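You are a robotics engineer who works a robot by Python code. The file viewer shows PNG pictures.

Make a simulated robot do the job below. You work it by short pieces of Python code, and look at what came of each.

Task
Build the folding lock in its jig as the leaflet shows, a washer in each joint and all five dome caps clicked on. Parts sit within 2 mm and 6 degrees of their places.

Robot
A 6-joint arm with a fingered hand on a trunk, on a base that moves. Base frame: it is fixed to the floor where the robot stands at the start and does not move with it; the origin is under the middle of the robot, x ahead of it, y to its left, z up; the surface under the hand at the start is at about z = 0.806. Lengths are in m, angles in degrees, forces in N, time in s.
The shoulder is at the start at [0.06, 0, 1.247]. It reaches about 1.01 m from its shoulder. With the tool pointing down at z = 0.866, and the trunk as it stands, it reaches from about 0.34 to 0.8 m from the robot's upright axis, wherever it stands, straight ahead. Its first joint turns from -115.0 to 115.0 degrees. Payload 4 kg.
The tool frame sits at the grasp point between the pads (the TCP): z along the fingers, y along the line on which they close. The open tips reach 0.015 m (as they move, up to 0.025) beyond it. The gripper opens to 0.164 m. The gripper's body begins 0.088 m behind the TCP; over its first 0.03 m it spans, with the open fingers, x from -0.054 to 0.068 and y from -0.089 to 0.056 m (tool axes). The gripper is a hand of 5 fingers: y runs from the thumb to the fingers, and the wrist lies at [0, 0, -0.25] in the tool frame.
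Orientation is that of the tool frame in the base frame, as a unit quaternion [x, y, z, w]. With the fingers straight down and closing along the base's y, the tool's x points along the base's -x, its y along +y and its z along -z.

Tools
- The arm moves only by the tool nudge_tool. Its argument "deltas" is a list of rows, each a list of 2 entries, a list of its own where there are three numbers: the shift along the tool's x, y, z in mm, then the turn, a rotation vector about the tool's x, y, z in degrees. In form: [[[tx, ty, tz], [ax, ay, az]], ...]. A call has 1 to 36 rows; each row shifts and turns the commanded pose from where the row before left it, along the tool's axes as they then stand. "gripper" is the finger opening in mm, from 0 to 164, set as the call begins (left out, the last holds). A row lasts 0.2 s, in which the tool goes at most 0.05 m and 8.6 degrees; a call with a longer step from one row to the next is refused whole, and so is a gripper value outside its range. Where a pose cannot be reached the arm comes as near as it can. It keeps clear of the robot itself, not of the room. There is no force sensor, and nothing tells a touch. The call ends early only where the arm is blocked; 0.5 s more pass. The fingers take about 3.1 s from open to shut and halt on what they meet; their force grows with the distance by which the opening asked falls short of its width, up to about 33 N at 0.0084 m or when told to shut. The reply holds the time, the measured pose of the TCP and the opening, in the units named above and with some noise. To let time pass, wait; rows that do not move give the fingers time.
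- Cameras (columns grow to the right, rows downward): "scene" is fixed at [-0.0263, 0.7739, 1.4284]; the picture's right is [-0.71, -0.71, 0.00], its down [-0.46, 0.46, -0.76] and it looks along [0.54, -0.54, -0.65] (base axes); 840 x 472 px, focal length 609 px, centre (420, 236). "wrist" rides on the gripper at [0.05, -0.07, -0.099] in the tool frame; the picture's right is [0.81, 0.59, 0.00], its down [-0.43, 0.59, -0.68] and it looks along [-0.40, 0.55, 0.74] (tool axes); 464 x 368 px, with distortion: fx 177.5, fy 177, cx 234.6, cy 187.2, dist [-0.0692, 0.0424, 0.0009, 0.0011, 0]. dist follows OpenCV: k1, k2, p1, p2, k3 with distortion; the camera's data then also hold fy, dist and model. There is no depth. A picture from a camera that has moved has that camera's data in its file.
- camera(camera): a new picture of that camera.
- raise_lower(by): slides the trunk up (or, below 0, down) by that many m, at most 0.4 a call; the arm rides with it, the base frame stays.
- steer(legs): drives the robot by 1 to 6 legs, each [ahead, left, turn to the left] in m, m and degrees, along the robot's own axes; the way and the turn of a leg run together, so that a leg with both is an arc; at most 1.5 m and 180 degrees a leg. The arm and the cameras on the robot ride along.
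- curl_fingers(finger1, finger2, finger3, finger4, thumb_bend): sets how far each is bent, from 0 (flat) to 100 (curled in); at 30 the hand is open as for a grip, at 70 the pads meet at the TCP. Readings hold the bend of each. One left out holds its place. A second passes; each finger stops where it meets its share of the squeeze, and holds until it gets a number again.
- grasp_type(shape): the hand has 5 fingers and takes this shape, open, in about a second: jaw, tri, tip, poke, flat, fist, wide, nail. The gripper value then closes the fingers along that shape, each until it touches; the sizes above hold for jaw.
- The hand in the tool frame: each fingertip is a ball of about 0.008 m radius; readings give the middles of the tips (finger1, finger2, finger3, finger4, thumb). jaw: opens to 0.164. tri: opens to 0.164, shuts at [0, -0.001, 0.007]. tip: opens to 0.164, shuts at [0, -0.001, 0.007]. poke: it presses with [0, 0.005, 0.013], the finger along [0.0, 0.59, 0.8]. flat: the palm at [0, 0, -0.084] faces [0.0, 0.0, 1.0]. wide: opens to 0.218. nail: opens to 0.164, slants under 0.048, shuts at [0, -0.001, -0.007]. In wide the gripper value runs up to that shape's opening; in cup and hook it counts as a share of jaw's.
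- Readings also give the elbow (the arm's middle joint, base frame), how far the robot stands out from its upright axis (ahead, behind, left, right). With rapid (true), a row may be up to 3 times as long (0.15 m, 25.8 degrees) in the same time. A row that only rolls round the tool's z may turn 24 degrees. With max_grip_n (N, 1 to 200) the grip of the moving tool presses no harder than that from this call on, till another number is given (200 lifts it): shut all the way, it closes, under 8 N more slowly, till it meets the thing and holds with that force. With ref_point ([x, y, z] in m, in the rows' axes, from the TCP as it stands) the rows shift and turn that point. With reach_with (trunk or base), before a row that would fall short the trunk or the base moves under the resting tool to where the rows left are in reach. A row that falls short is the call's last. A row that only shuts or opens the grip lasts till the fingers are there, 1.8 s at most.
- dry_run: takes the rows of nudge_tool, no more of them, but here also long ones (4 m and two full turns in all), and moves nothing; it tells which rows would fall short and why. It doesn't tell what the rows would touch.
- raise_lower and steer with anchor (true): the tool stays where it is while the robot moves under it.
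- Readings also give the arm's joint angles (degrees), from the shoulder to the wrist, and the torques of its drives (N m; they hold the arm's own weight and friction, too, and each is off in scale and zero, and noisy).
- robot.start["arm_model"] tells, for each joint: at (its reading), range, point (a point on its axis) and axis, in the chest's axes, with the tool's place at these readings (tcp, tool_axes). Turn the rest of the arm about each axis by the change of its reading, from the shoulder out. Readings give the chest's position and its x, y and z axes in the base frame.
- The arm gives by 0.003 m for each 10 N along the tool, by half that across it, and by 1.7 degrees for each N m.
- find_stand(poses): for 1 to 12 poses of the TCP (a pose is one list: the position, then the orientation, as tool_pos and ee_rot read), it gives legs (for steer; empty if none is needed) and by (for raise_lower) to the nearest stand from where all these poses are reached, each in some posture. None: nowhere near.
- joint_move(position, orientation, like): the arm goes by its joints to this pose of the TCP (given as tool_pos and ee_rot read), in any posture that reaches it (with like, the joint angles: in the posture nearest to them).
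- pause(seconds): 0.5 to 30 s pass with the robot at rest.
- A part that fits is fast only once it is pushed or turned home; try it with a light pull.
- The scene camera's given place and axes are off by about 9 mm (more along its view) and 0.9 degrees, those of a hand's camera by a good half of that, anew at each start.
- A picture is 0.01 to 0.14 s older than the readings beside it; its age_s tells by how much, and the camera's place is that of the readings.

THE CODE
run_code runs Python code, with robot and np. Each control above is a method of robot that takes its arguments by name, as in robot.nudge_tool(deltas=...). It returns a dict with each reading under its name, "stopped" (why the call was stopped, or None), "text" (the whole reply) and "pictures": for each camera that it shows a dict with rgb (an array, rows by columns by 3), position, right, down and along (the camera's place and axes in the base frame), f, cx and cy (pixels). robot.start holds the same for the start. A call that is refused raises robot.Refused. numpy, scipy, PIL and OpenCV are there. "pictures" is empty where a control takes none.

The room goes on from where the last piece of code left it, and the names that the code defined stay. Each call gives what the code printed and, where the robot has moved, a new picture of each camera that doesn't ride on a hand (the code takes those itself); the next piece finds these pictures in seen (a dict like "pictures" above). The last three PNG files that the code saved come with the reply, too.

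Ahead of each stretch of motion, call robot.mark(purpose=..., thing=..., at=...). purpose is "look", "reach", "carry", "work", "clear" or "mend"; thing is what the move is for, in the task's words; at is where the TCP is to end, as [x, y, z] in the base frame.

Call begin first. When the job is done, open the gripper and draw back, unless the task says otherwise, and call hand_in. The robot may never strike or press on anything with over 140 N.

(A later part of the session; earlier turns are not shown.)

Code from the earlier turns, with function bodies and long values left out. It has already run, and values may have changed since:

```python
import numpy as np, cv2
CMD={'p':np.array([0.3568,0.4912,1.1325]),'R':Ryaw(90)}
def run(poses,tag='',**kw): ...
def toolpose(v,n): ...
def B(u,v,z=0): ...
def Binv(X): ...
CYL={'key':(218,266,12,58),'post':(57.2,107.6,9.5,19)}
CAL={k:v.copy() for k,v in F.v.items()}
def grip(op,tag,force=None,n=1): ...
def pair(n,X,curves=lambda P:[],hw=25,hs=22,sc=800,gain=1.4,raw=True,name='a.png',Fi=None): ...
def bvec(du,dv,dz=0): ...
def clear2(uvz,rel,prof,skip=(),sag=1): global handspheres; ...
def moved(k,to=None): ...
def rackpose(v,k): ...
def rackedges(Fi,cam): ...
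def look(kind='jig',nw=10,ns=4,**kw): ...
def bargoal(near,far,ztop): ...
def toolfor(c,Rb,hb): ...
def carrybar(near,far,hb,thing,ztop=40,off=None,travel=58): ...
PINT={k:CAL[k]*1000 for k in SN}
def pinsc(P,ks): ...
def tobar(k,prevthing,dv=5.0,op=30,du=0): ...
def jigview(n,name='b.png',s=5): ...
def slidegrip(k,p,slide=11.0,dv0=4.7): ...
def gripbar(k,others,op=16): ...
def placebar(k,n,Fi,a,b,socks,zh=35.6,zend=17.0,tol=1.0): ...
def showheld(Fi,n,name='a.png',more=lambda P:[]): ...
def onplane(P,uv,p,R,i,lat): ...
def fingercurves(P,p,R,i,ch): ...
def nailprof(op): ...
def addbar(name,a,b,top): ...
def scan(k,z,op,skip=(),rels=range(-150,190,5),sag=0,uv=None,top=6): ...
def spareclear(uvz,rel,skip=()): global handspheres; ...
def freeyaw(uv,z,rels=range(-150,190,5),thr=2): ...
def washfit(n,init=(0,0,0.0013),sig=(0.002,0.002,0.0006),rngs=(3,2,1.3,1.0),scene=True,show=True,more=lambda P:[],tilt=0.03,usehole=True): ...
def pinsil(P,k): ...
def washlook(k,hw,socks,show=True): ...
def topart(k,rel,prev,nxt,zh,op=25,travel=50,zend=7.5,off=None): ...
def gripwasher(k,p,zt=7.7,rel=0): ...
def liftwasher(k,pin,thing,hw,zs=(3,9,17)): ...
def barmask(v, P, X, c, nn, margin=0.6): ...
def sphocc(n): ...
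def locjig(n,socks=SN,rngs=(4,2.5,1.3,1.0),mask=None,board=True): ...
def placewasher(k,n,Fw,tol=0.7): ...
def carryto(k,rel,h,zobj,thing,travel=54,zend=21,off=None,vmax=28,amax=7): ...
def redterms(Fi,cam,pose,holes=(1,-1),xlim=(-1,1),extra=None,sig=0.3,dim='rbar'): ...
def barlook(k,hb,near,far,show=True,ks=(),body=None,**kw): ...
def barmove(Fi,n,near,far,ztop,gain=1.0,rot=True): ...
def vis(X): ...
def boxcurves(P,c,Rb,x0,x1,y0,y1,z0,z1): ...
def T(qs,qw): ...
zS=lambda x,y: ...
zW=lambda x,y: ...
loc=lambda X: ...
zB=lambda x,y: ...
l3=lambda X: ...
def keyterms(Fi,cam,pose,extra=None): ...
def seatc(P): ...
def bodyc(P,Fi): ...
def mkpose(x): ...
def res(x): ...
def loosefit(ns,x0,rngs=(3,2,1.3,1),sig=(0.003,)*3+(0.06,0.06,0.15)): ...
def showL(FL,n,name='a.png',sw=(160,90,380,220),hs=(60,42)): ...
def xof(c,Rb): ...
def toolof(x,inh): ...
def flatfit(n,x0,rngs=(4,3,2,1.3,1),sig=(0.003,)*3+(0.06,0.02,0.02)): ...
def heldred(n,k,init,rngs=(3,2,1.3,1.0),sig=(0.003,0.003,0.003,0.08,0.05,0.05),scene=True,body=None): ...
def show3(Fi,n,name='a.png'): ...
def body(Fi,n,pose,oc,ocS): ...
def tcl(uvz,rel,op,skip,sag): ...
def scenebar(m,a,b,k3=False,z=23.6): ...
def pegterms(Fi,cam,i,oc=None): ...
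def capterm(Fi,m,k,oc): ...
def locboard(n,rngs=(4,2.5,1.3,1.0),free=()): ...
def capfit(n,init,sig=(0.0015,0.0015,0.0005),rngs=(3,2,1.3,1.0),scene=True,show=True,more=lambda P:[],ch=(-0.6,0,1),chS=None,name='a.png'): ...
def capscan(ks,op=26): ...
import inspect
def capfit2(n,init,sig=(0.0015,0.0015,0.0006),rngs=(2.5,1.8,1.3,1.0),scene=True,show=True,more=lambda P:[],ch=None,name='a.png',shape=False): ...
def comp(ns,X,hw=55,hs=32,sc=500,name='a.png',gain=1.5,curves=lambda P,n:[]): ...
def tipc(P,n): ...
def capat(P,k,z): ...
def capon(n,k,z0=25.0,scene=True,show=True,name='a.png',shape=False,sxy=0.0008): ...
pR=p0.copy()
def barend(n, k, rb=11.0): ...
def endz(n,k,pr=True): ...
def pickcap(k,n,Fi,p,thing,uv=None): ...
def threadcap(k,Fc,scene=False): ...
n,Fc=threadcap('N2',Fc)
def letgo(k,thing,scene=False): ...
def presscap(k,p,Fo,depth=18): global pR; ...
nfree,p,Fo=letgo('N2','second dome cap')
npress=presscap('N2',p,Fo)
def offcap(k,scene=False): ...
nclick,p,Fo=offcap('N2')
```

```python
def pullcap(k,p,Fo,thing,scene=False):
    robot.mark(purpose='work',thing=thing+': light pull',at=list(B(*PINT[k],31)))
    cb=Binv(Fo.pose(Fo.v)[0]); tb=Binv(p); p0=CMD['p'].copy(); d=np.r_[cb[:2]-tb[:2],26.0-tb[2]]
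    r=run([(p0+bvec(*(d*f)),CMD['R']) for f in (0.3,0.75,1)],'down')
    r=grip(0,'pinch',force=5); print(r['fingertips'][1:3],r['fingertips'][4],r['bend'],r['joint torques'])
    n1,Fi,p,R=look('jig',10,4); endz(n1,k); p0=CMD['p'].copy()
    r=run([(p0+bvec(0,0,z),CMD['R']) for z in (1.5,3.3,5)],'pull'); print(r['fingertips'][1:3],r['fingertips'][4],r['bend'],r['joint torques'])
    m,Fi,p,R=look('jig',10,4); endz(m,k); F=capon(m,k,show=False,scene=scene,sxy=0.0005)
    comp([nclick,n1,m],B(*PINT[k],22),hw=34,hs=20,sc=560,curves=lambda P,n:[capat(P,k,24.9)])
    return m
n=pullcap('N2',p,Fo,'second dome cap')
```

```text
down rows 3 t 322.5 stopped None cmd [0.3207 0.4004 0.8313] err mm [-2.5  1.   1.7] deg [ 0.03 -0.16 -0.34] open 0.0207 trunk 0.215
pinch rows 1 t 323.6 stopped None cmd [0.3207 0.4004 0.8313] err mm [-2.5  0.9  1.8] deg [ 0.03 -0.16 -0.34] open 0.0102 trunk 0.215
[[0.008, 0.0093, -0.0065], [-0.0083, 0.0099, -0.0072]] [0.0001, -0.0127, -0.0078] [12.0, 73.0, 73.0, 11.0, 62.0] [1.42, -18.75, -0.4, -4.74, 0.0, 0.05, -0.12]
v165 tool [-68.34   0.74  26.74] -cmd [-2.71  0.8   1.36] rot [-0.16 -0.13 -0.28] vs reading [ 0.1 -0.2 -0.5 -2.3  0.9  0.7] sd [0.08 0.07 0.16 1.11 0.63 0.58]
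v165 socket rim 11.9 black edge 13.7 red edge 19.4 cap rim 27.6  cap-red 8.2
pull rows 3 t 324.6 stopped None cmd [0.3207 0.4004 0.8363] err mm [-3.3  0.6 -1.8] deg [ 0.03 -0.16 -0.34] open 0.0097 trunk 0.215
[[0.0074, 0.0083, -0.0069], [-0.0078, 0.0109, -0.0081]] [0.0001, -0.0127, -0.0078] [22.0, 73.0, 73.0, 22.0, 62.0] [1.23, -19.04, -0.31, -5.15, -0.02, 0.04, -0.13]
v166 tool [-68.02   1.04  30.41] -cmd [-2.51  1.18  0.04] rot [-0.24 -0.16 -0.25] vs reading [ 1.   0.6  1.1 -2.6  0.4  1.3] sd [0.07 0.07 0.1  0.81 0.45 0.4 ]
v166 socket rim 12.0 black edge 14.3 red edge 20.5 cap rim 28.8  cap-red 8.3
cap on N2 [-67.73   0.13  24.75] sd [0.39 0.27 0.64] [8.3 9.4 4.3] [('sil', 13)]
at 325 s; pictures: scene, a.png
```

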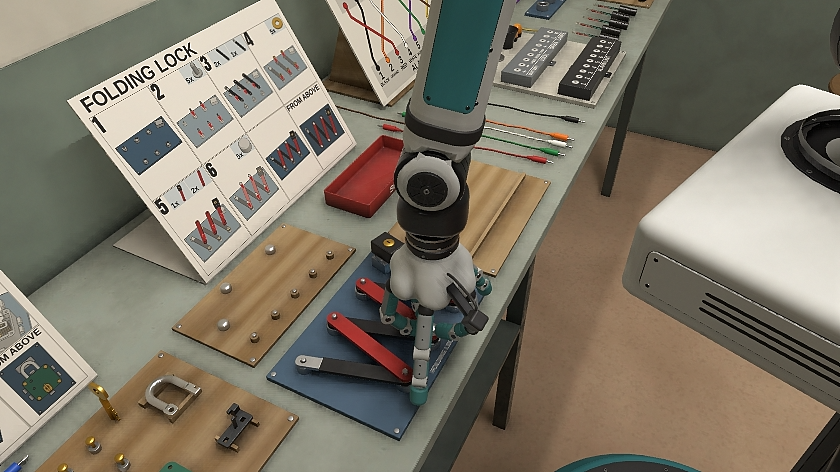

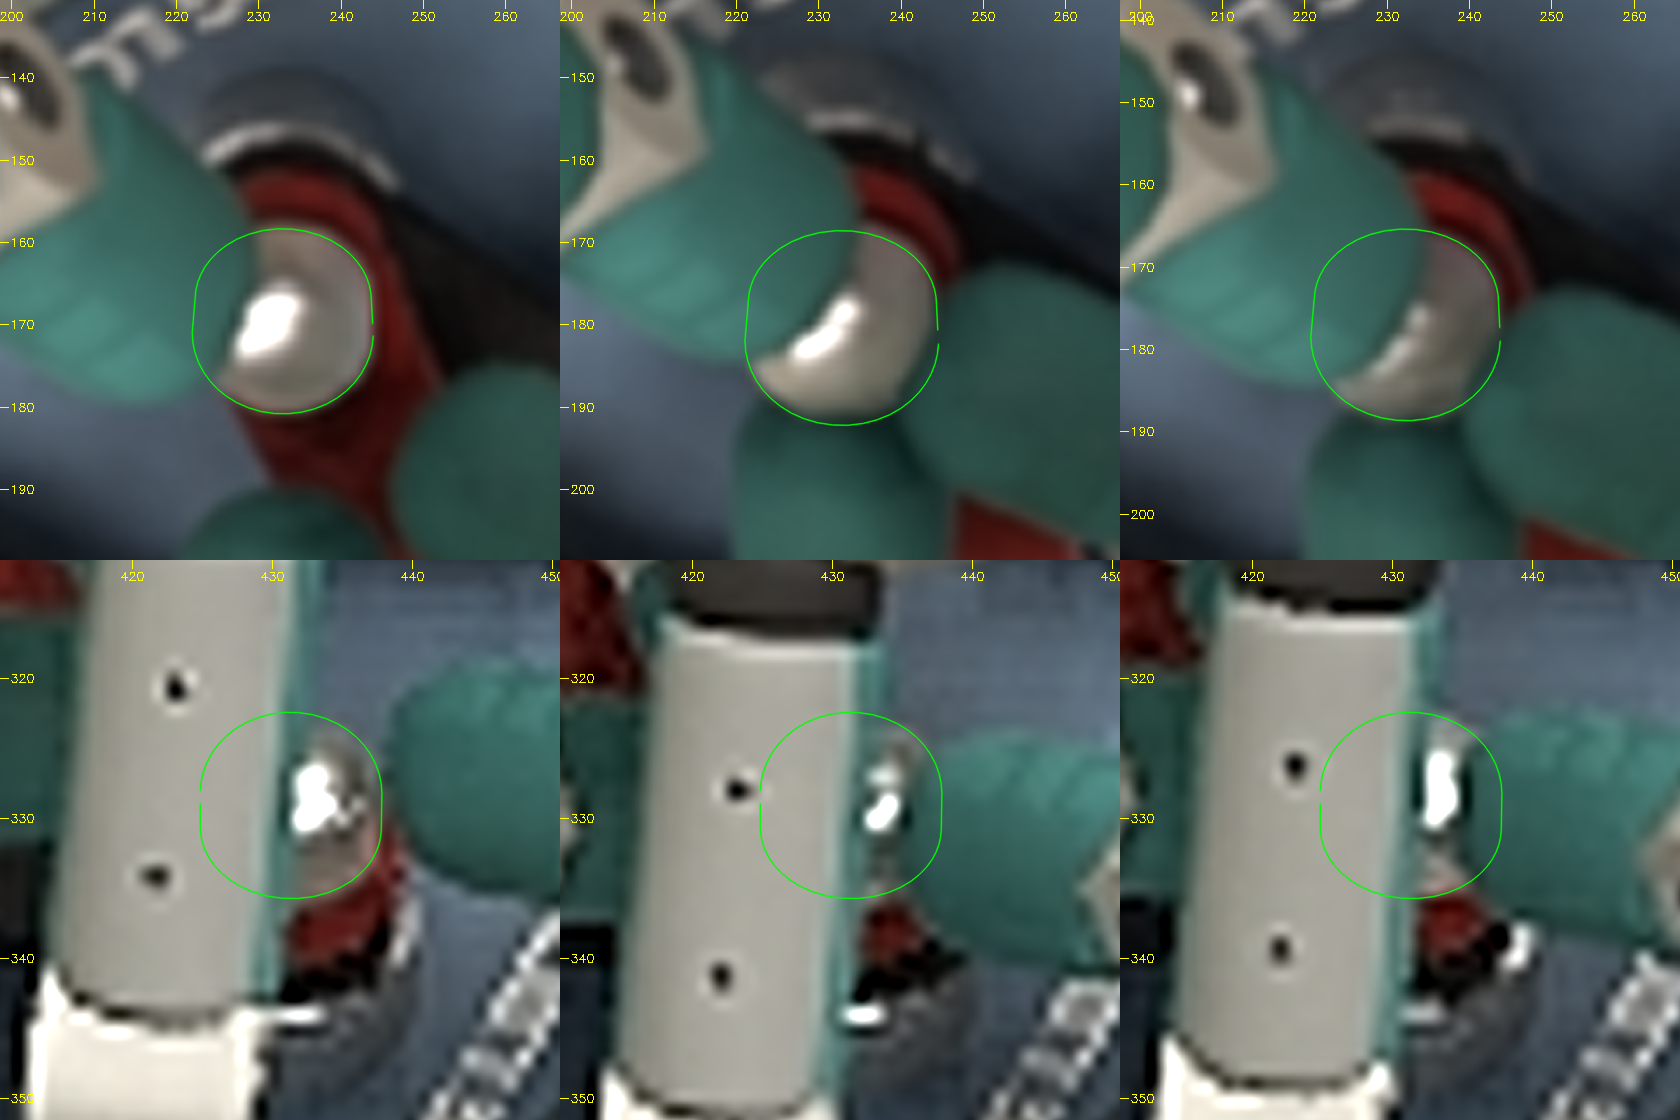

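```python
CYL['capN2']=(*PINT['N2'],8.3,34.5)
for k in ('C3','C4','C1'):
    uv=CAL[k]*1000
    print(k,[(rel,*[(round(c[0],1),c[1:]) for c in clear2([*uv,0.5],rel,nailprof(26),(k,k+'t'),1)[:1]]) for rel in (range(-40,12,4) if k!='C1' else (40,44,48,52,56))])
```

```text
C3 [(-40, (-9.8, ('leaflet', 1))), (-36, (-9.9, ('leaflet', 1))), (-32, (-8.9, ('leaflet', 1))), (-28, (-4.7, ('leaflet', 1))), (-24, (-1.3, ('leaflet', 1))), (-20, (1.4, ('leaflet', 1))), (-16, (3.9, ('leaflet', 1))), (-12, (6.2, ('leaflet', 1))), (-8, (5.4, ('leaflet', 2))), (-4, (2.8, ('leaflet', 2))), (0, (0.5, ('leaflet', 2))), (4, (-1.6, ('leaflet', 2))), (8, (-3.5, ('leaflet', 2)))]
C4 [(-40, (-3.7, ('leaflet', 1))), (-36, (-3.9, ('leaflet', 1))), (-32, (-3.7, ('leaflet', 1))), (-28, (-3.3, ('leaflet', 1))), (-24, (-4.4, ('C3t', 0))), (-20, (-4.3, ('C3t', 0))), (-16, (-1.0, ('C3', 0))), (-12, (0.8, ('leaflet', 1))), (-8, (2.5, ('leaflet', 1))), (-4, (4.4, ('leaflet', 1))), (0, (6.5, ('leaflet', 1))), (4, (4.4, ('leaflet', 2))), (8, (2.5, ('leaflet', 2)))]
C1 [(40, (11.7, ('pegtip1', 4))), (44, (11.9, ('pegtip1', 4))), (48, (12.8, ('pegtip1', 4))), (52, (10.1, ('leaflet', 3))), (56, (4.2, ('leaflet', 3)))]
at 325 s; pictures: none, as the robot has not moved
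```

```python
print(freeyaw(PINT['N1'],26,range(-30,15,5),0))
topart('C3',-10,'second dome cap','third dome cap',12.0,op=26,travel=52,zend=0.4,off=bvec(-2.2,0,1.5))
n,Fi,p,R=look('board',10,3,free=('C3',)); print(Fi.v['C3']*1000, Fi.sd['C3']*1000)
pair(n,B(*(Fi.v['C3']*1000),3),Fi=Fi,hw=60,hs=45,sc=700,gain=1.5,raw=False)
```

```text
[(-30, 45), (-25, 40), (-20, 34), (-15, 28), (-10, 22), (-5, 16), (0, 10), (5, 5), (10, 0)]
release rows 1 t 326.1 stopped None cmd [0.3207 0.4004 0.8363] err mm [-3.2  0.6 -1.5] deg [ 0.03 -0.16 -0.34] open 0.026 trunk 0.215
over C3 rows 14 t 329.9 stopped None cmd [0.6012 0.5383 0.8165] err mm [-3.3 -1.4  2.4] deg [ 0.08  0.09 -0.12] open 0.026 trunk 0.215
[[0.1105, -0.0351, -0.0103], [0.0117, 0.0167, -0.0074], [-0.012, 0.017, -0.0075], [-0.1114, -0.036, -0.0088], [-0.0005, -0.0208, -0.008]] [0.0, 70.0, 70.0, 0.0, 58.0]
C3 [240.88  42.77] was [241.3   42.71]
v167 tool [241.03  43.58  12.66] -cmd [-2.62  0.05  2.16] rot [-0.09  0.06 -0.33] vs reading [ 0.1  0.5  0.9 -2.3  0.3 -2.8] sd [0.07 0.05 0.09 0.65 1.3  0.45]
[240.88390002  42.77162725] [0.15780029 0.14799233]
at 330 s; pictures: scene, a.png
```

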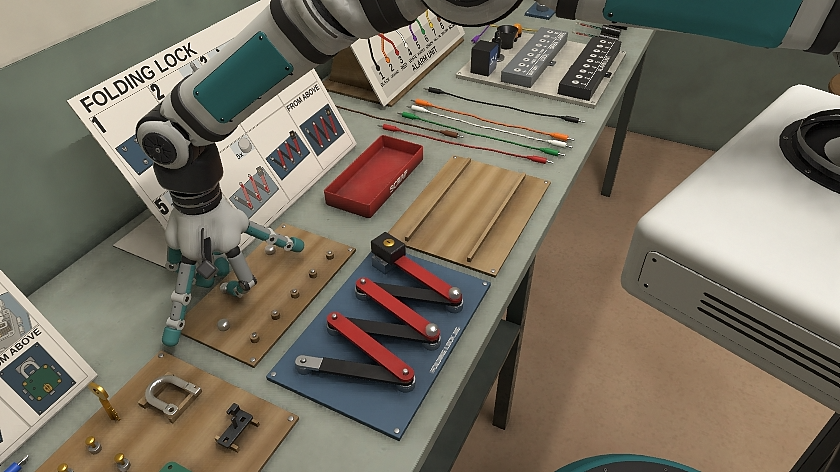

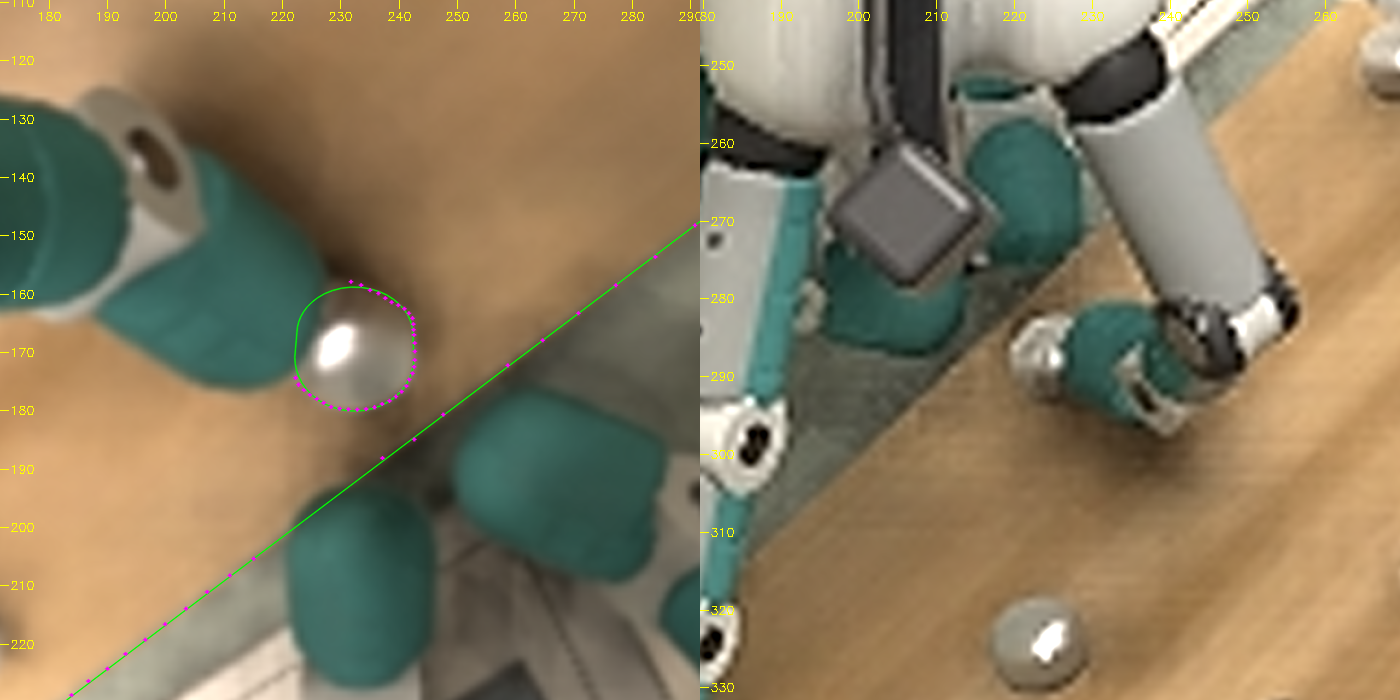

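```python
def pickcap(k,Fi,p,uv=None,z=0.0):
    uv=Fi.v[k]*1000 if uv is None else np.array(uv); CAL[k]=uv/1000; tb=Binv(p); p0=CMD['p'].copy(); d=np.r_[uv-tb[:2],z-tb[2]]
    r=run([(p0+bvec(d[0]*a,d[1]*a,d[2]*f),CMD['R']) for a,f in ((0.7,0.2),(1,0.55),(1,0.87),(1,1))],'down')
    r=grip(0,'pinch',force=5); print(r['fingertips'][1:3],r['fingertips'][4],r['bend'])
    n,Fi,p,R=look('board',8,2,free=())
    return n,capfit2(n,R.T@(B(*uv,-1.3)-p),scene=False,ch=(-0.6,0,1))
n,Fc=pickcap('C3',Fi,p,z=0.2)
```

```text
down rows 4 t 330.9 stopped None cmd [0.6013 0.5375 0.804 ] err mm [-1.8 -1.2  4. ] deg [ 0.08  0.09 -0.12] open 0.0262 trunk 0.215
pinch rows 1 t 332.0 stopped None cmd [0.6013 0.5375 0.804 ] err mm [-1.5 -1.2  3.8] deg [ 0.    0.   -0.12] open 0.012 trunk 0.215
[[0.0082, 0.012, -0.0074], [-0.0074, 0.0109, -0.0081]] [0.0005, -0.0141, -0.0068] [0.0, 73.0, 73.0, 5.0, 61.0]
v168 tool [241.26  41.92   1.11] -cmd [-1.99 -0.64  3.08] rot [ 0.04  0.13 -0.3 ] vs reading [ 0.   0.3  0.1  1.5  2.9 -3.2] sd [0.06 0.05 0.09 0.56 1.19 0.47]
cap in hand [ 0.97 -0.09  2.59] sd [0.33 0.48 0.53] base at [241.35  42.9   -1.47] [8.3 9.4 4.3] [('sil', 13)]
at 332 s; pictures: scene, a.png
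```

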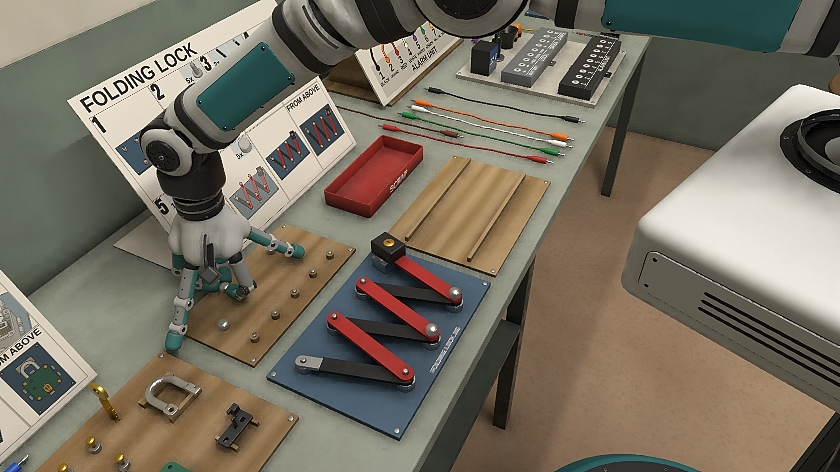

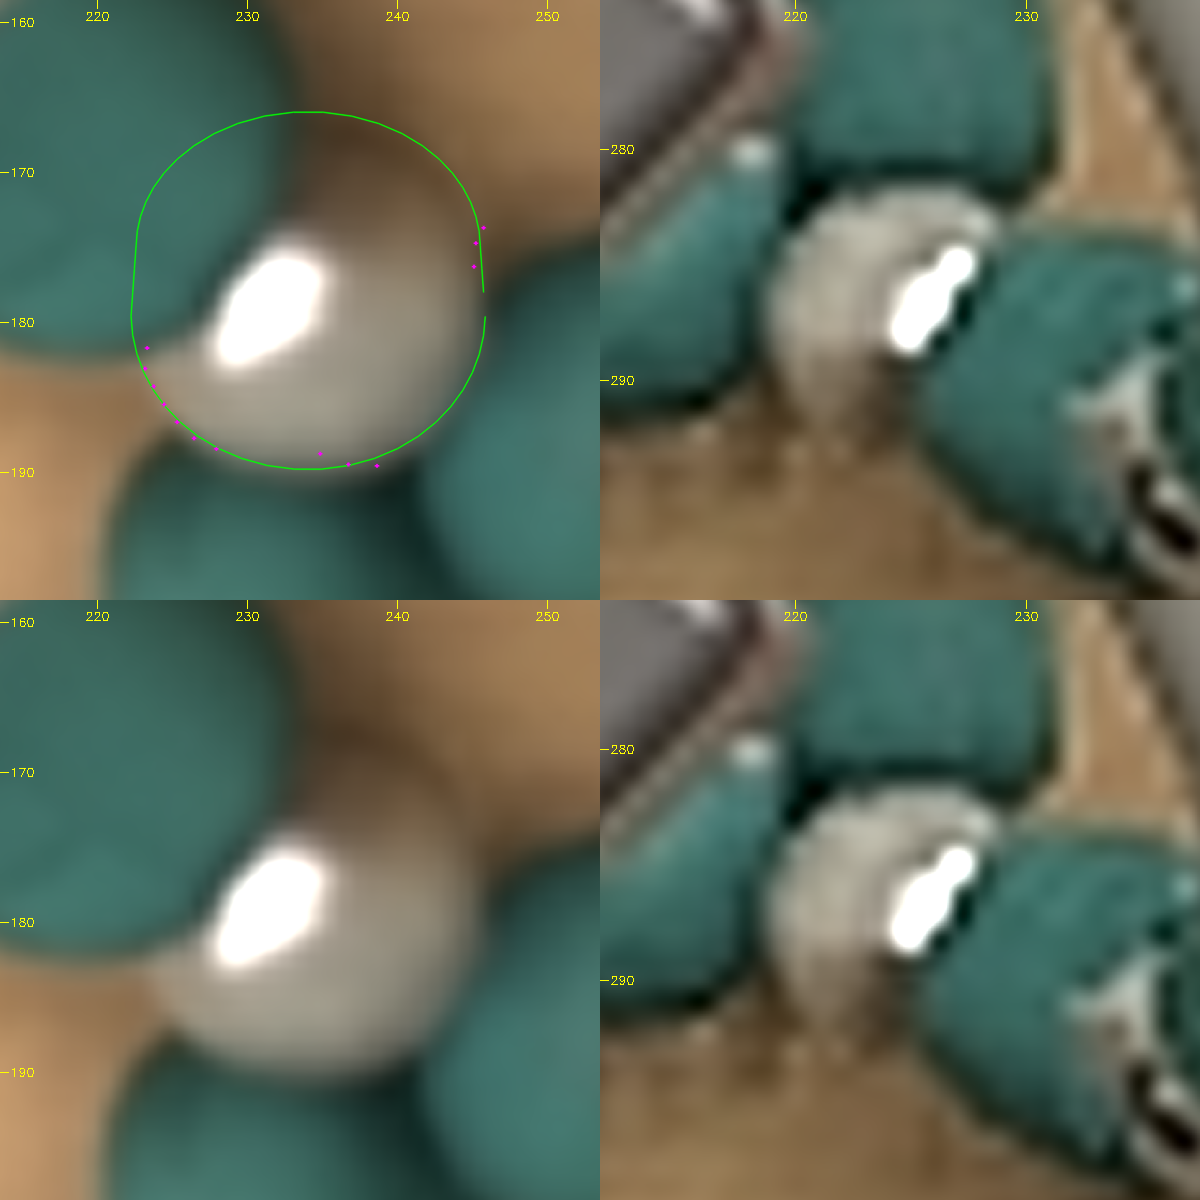

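```python
moved('C3'); CYL.pop('C3t',None)
hc=np.array([0.0003,-0.0001,0.0021])
carryto('N1',-10,hc,33.0,'third dome cap',travel=56,zend=27.5,off=bvec(-2.3,0.2,1.3),amax=6)
n,Fi,p,R=look('jig',10,4)
Fc=capfit2(n,hc,more=lambda P:[pinsil(P,'N1')])
```

```text
carry rows 18 t 336.2 stopped None cmd [0.2989 0.4694 0.8398] err mm [-2.9 -0.2  1.6] deg [ 0.08  0.09 -0.12] open 0.0102 trunk 0.215
[[0.0968, -0.0306, 0.0018], [0.0084, 0.0106, -0.0066], [-0.0074, 0.0109, -0.0081], [-0.0938, -0.0308, 0.003], [-0.0005, -0.0132, -0.0079]] [18.0, 73.0, 73.0, 23.0, 62.0]
v169 tool [-68.    72.33  35.7 ] -cmd [-2.93 -0.07  1.9 ] rot [ 0.08 -0.04 -0.15] vs reading [-0.1 -0.6  0.   0.4 -0.6  0.2] sd [0.2  0.13 0.26 1.81 0.85 1.02]
cap in hand [ 1.48 -0.58  2.95] sd [0.24 0.39 0.47] base at [-68.3   73.89  32.76] [8.3 9.4 4.3] [('sil', 21), ('silS', 13)]
at 336 s; pictures: scene, a.png
```

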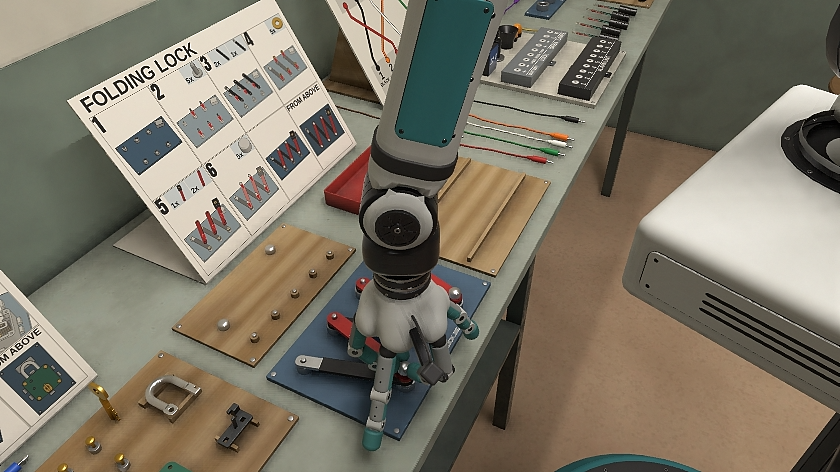

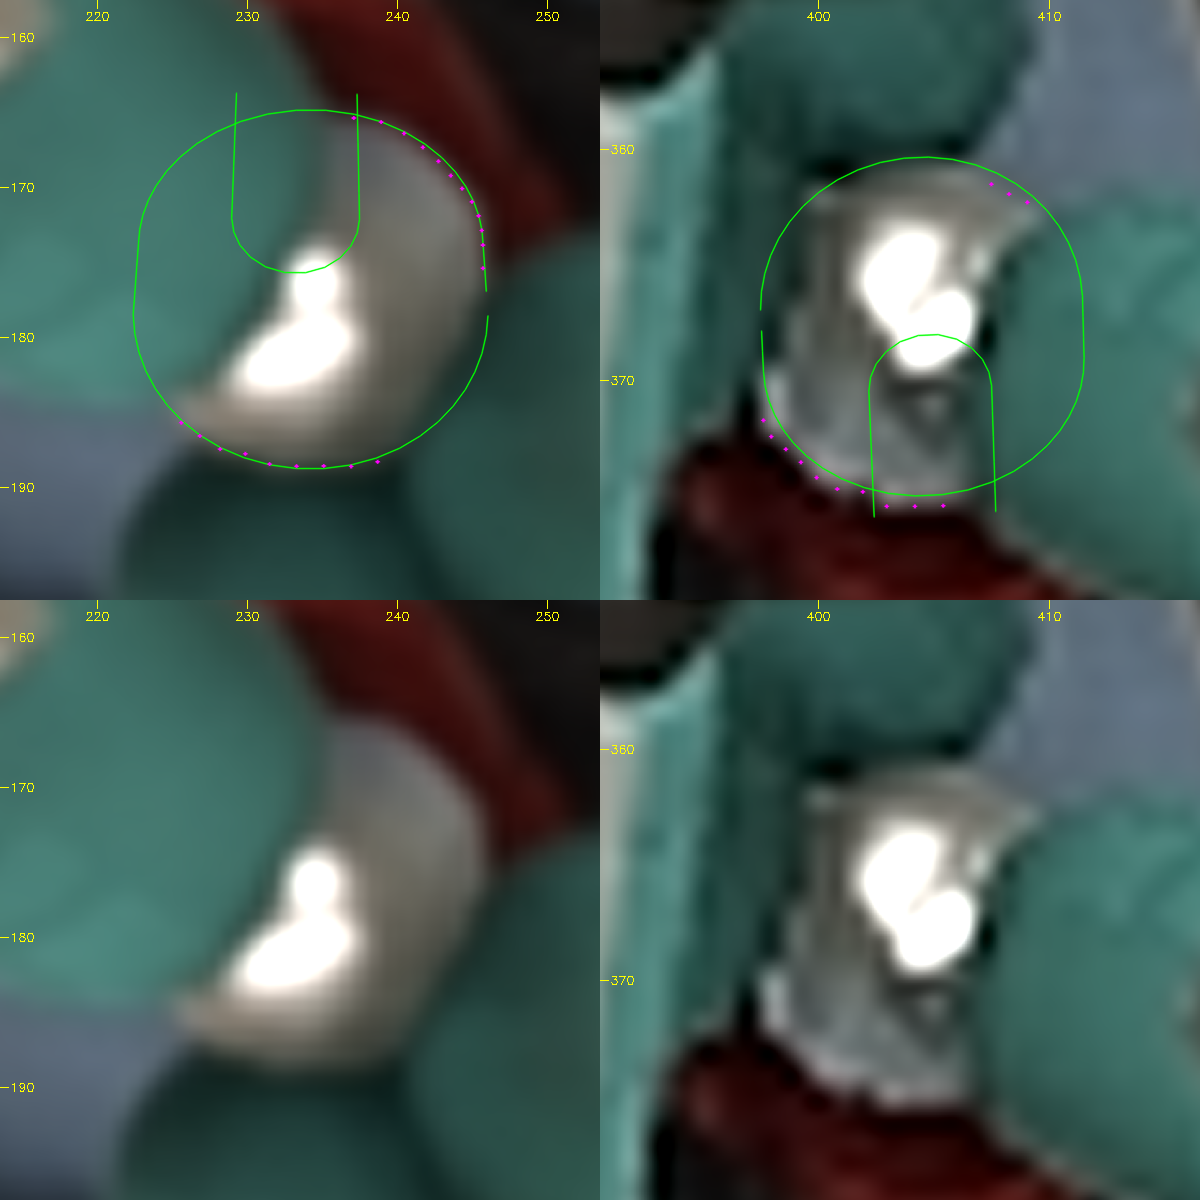

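```python
src=inspect.getsource(capfit2).replace("def capfit2(n,init,","def capfit3(n,init,tilt=0.12,").replace("[*sig,0.02,0.02]","[*sig,tilt,tilt]")
exec(src)
for t in (0.02,0.12,0.3):
    F3=capfit3(n,[0.0013,-0.0004,0.003],tilt=t,sig=(0.002,0.002,0.002),show=(t==0.12),more=lambda P:[pinsil(P,'N1')]); print(np.degrees(F3.v['hc'][3:]).round(1),np.degrees(F3.sd['hc'][3:]).round(1), 'centre',Binv(F3.pose(F3.v)[0]+0.004*F3.pose(F3.v)[1]).round(2))
```

```text
cap in hand [0.96 0.27 4.09] sd [0.35 0.57 0.72] base at [-67.56  73.23  31.61] [8.3 9.4 4.3] [('sil', 21), ('silS', 14)]
[-0.3 -0.3] [1.1 1.1] centre [-67.57  73.25  35.61]
cap in hand [0.64 0.62 4.46] sd [0.46 0.67 0.77] base at [-67.27  72.85  31.24] [8.3 9.4 4.3] [('sil', 22), ('silS', 14)]
[-0.4 -3.1] [5.4 2.9] centre [-67.27  73.06  35.24]
cap in hand [0.54 0.67 4.66] sd [0.52 0.75 0.88] base at [-67.24  72.75  31.04] [8.3 9.4 4.3] [('sil', 22), ('silS', 14)]
[ 0.5 -3. ] [6.5 3. ] centre [-67.17  72.94  35.03]
at 336 s; pictures: a.png
```

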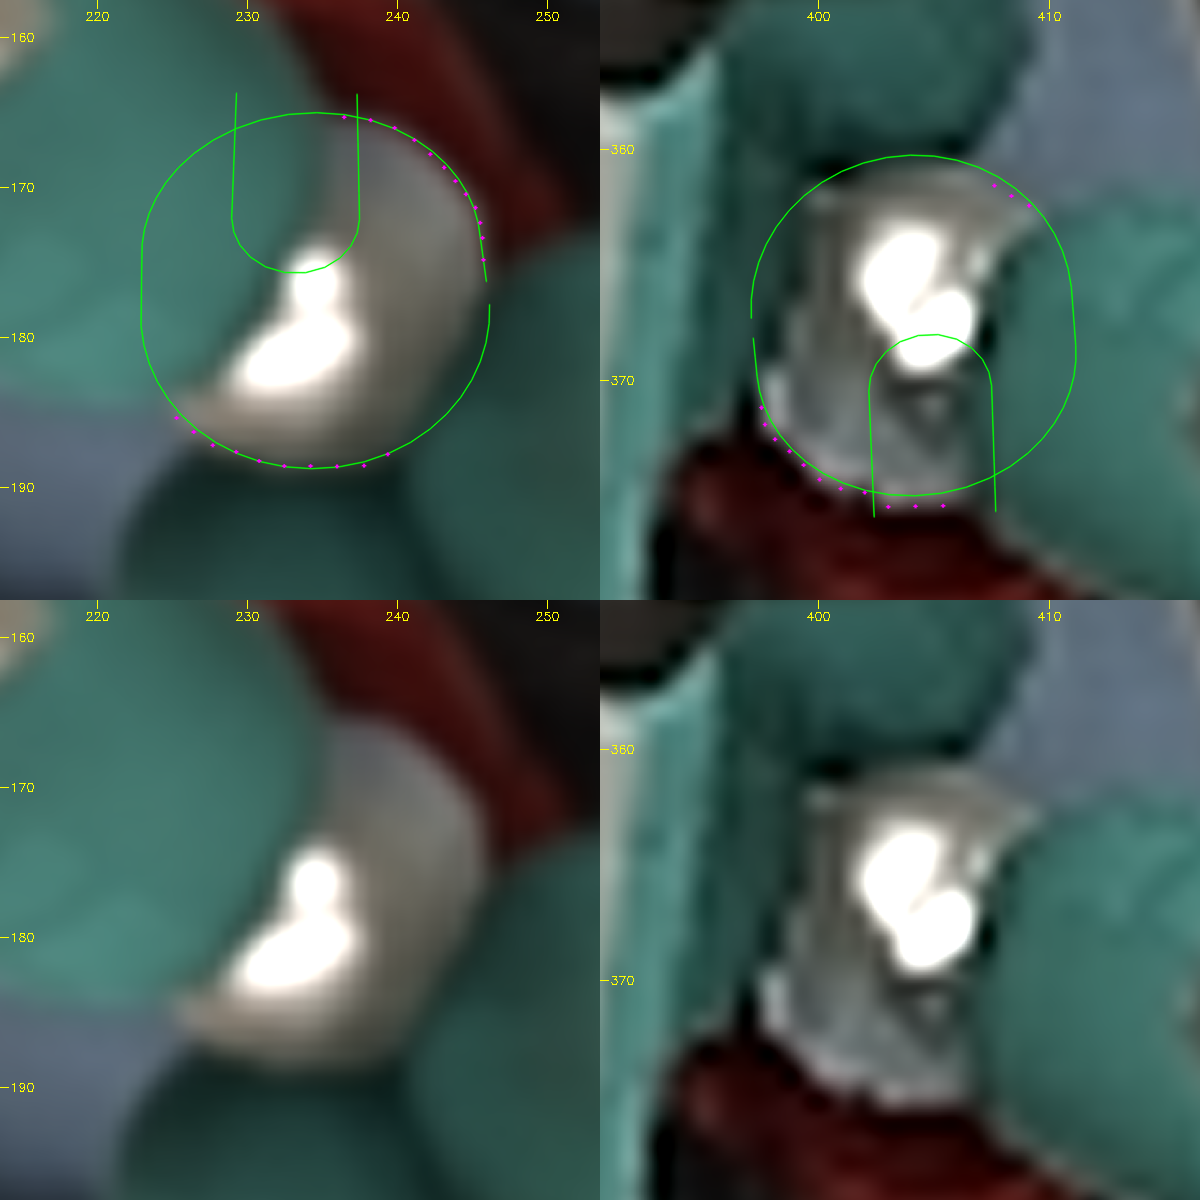

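```python
cb=np.array([-67.4,73.0,31.4]); e=np.array(PINT['N1'])-cb[:2]; p0=CMD['p'].copy()
r=run([(p0+bvec(e[0],e[1],z-cb[2]),CMD['R']) for z in (31.0,29.8,28,25.8)],'thread'); print(r['fingertips'][1:3],r['fingertips'][4],r['bend'])
nb=n; n,Fi,p,R=look('jig',10,4); Fc=capfit3(n,[0.0007,0.0004,0.0043],tilt=0.08,sig=(0.001,0.001,0.0015),more=lambda P:[pinsil(P,'N1')]); endz(n,'N1'); print(np.degrees(Fc.v['hc'][3:]).round(1))
```

```text
thread rows 4 t 337.5 stopped None cmd [0.2991 0.4683 0.8342] err mm [-2.2 -1.1  2.5] deg [ 0.08  0.09 -0.12] open 0.0099 trunk 0.215
[[0.0084, 0.0106, -0.0066], [-0.0074, 0.0109, -0.0081]] [-0.0005, -0.0132, -0.0079] [18.0, 73.0, 73.0, 23.0, 62.0]
v170 tool [-67.88  71.14  30.68] -cmd [-2.64 -0.15  2.48] rot [ 0.07 -0.02 -0.19] vs reading [-0.5  1.   0.1  0.4 -0.  -0.6] sd [0.26 0.13 0.29 1.31 0.84 1.07]
cap in hand [ 0.46 -0.29  4.37] sd [0.37 0.55 0.66] base at [-68.09  71.65  26.31] [8.3 9.4 4.3] [('sil', 20), ('silS', 14)]
v170 socket rim 12.5 black edge 15.0 red edge 20.7 cap rim 31.1  cap-red 10.4
[1.  1.3]
at 337 s; pictures: scene, a.png
```

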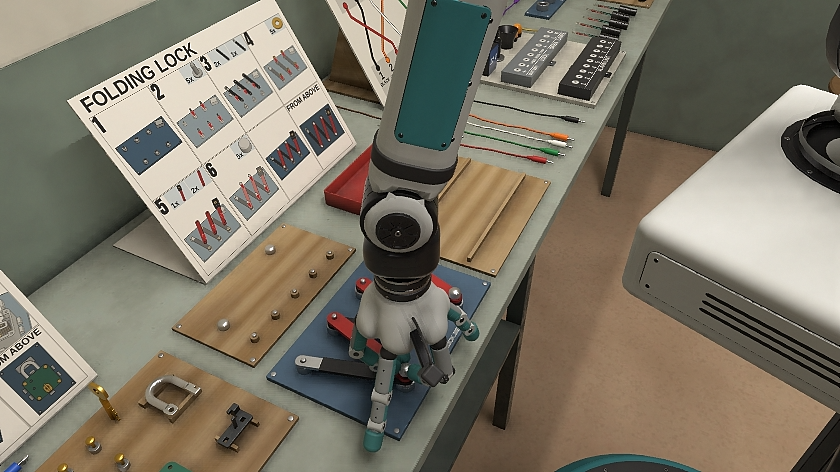

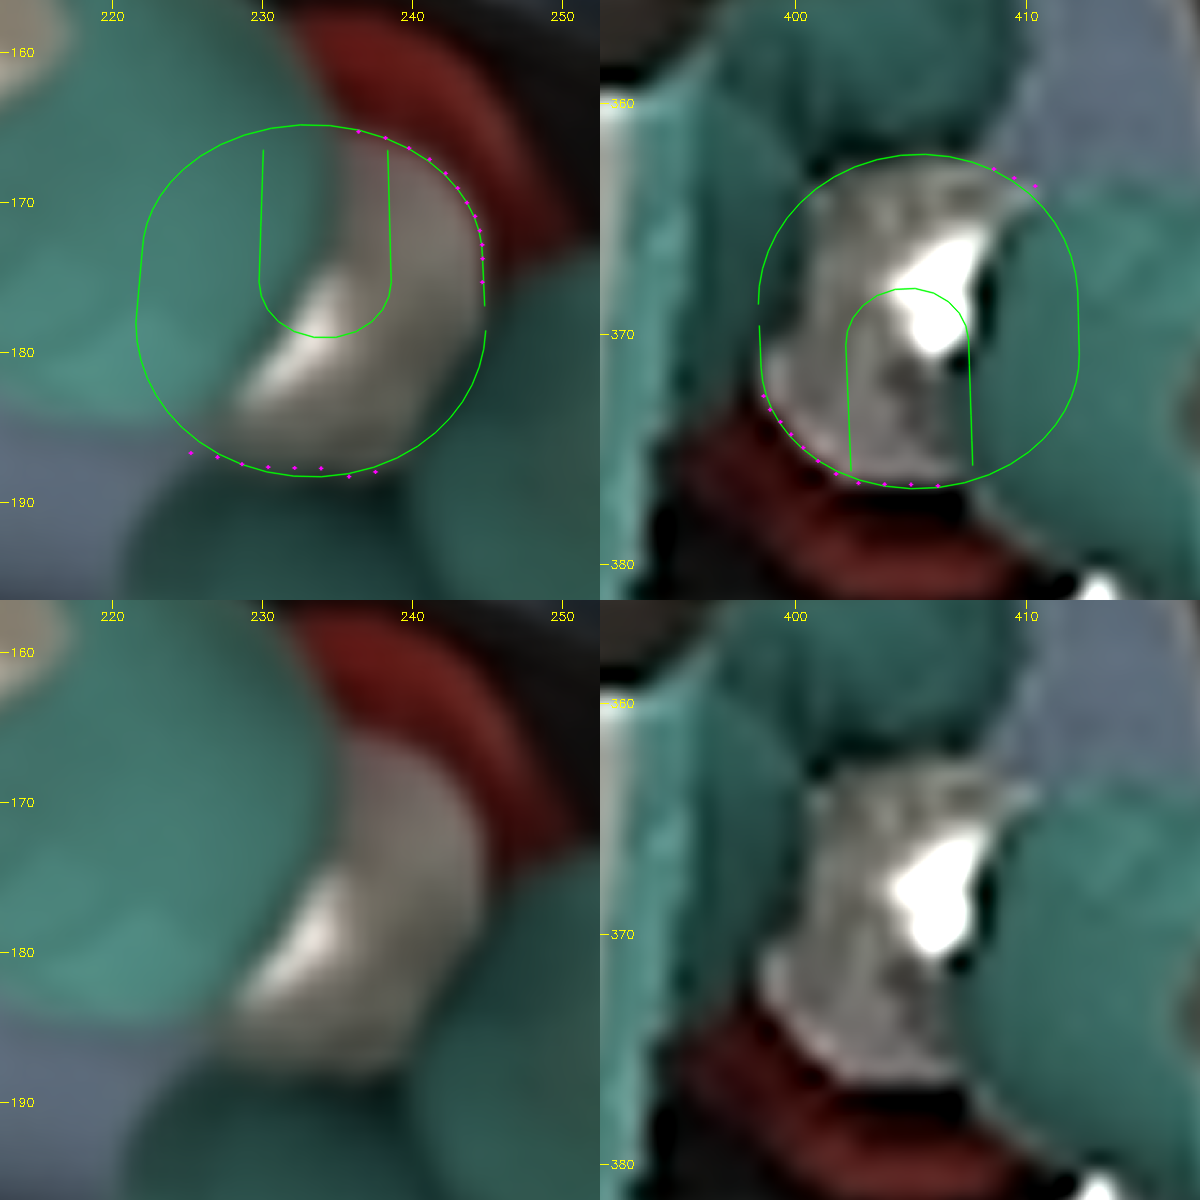

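```python
nfree,p,Fo=letgo('N1','third dome cap',scene=True); endz(nfree,'N1')
```

```text
let go rows 4 t 339.6 stopped None cmd [0.2991 0.4683 0.8431] err mm [-2.2  0.9  0.2] deg [ 0.    0.   -0.12] open 0.0208 trunk 0.215
v171 tool [-67.29  71.62  38.03] -cmd [-2.23  0.5   0.91] rot [ 0.05 -0.07 -0.17] vs reading [-0.  -0.1  0.1  0.2 -0.3 -0. ] sd [0.11 0.08 0.17 1.56 0.78 0.84]
cap on N1 [-67.84  71.78  26.48] sd [0.25 0.25 0.43] [8.3 9.4 4.3] [('sil', 34), ('silS', 37)]
v171 socket rim 12.9 black edge 15.2 red edge 21.1 cap rim 31.0  cap-red 9.9
at 340 s; pictures: scene, a.png
```

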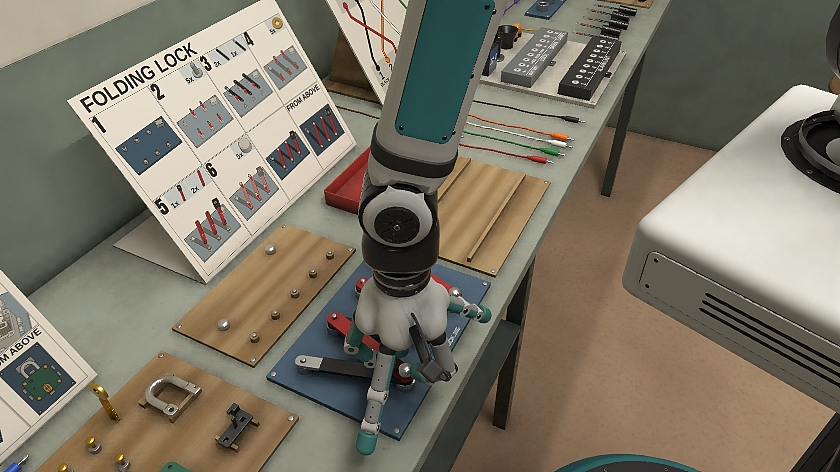

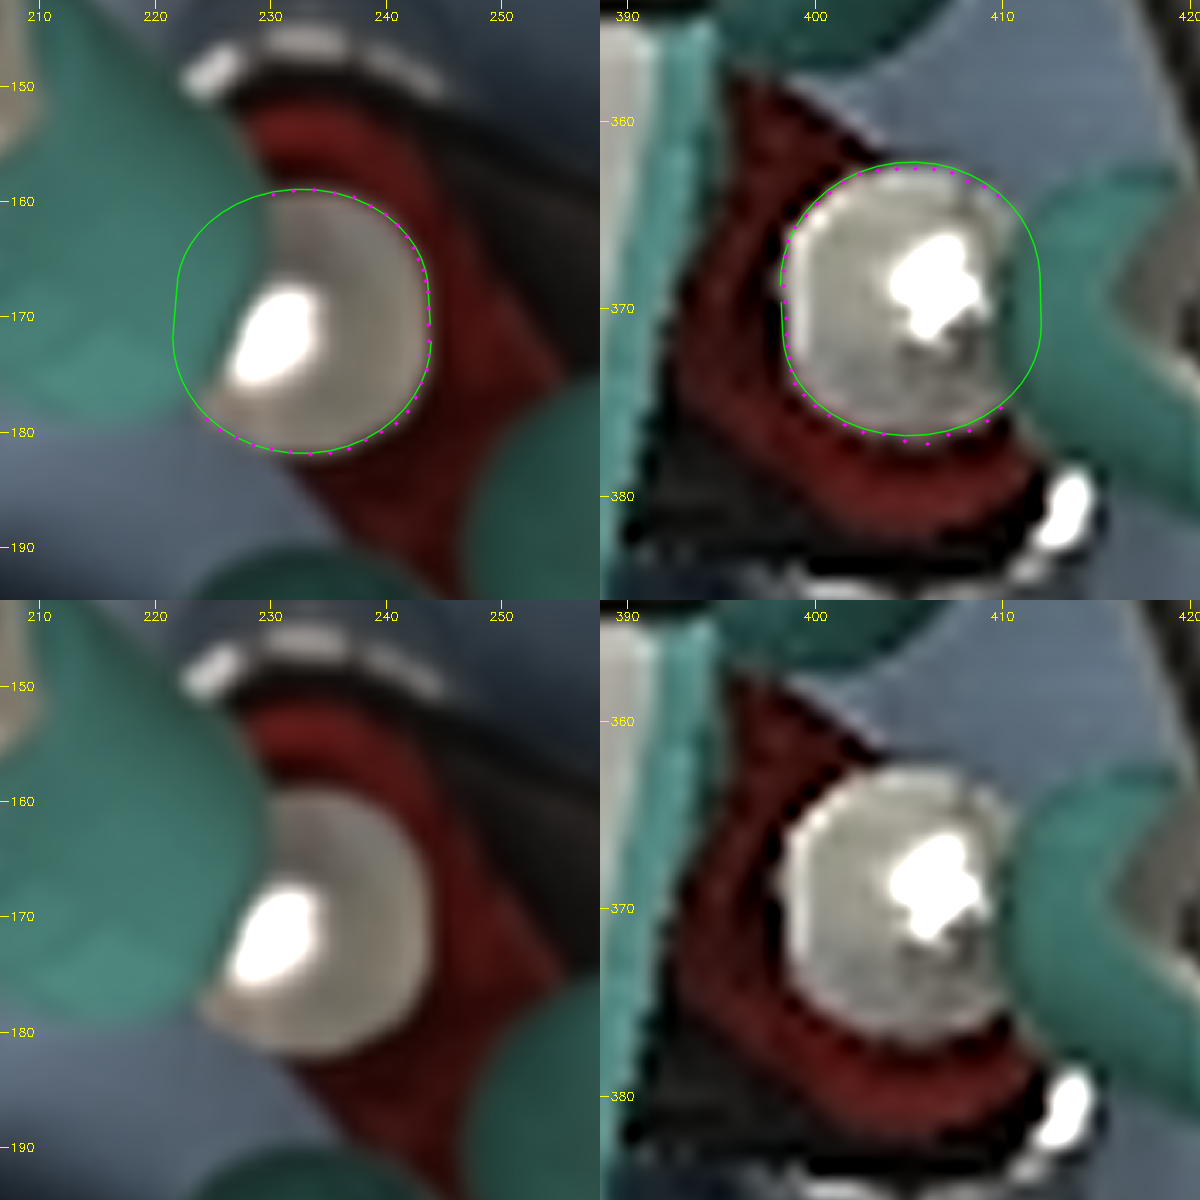

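```python
def presscap(k,p,Fo,zend=21.5):
    global pR
    cb=Binv(Fo.pose(Fo.v)[0]); tb=Binv(p); e=0.5*(cb[:2]+np.array(PINT[k]))-tb[:2]; up=max(0,39.5-tb[2]); pR=CMD['p']+bvec(e[0],e[1],up); D=tb[2]+up-zend
    pre=[(pR,CMD['R'])]*2 if up>0.6 else [(CMD['p'].copy(),CMD['R'])]
    r=run(pre+[(pR+bvec(-0.4*z/18,-0.4*z/18,-z*D/18),CMD['R']) for z in (2,5,9,13,16,18)],'press',gripper=0,max_grip_n=200); print(r['fingertips'][1:3],r['fingertips'][4],r['bend'],r['joint torques'])
    m,Fi,p,R=look('jig',10,4); endz(m,k); return m
npress=presscap('N1',p,Fo)
nclick,p,Fo=offcap('N1',scene=True)
```

```text
press rows 8 t 341.7 stopped None cmd [0.2984 0.468  0.8266] err mm [1.5 1.8 9.7] deg [ 0.42 -0.21 -0.21] open 0.0 trunk 0.215
[[0.0069, -0.0034, -0.0113], [-0.0063, -0.0013, -0.0112]] [0.0009, 0.01, -0.0221] [22.0, 78.0, 78.0, 19.0, 98.0] [-0.53, -8.52, -0.3, 1.98, 0.32, 1.41, -0.17]
v172 tool [-64.81  72.04  30.65] -cmd [ 0.71  2.05 10.06] rot [ 0.39 -0.32 -0.2 ] vs reading [-0.3 -0.1 -0.1  0.8 -0.7  0.6] sd [0.09 0.07 0.17 1.75 0.83 0.9 ]
v172 socket rim 12.4 black edge 14.6 red edge 20.1 cap rim 28.0  cap-red 7.9
off rows 4 t 345.0 stopped None cmd [0.2987 0.4685 0.8446] err mm [-2.1  0.3  1.4] deg [ 0.15  0.17 -0.21] open 0.0 trunk 0.215
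open rows 1 t 346.1 stopped None cmd [0.2987 0.4685 0.8446] err mm [-2.1  0.2  1.3] deg [ 0.08  0.09 -0.21] open 0.0204 trunk 0.215
v173 tool [-68.73  71.56  40.56] -cmd [-3.12 -0.13  1.96] rot [-0.02 -0.01 -0.17] vs reading [-0.6 -0.3  0.4 -1.5 -0.2  0.3] sd [0.1  0.09 0.16 1.58 0.68 0.78]
cap on N1 [-68.14  71.93  25.25] sd [0.24 0.24 0.43] [8.3 9.4 4.3] [('sil', 35), ('silS', 39)]
v173 socket rim 12.4 black edge 14.8 red edge 20.7 cap rim 29.7  cap-red 9.0
at 346 s; pictures: scene, a.png
```

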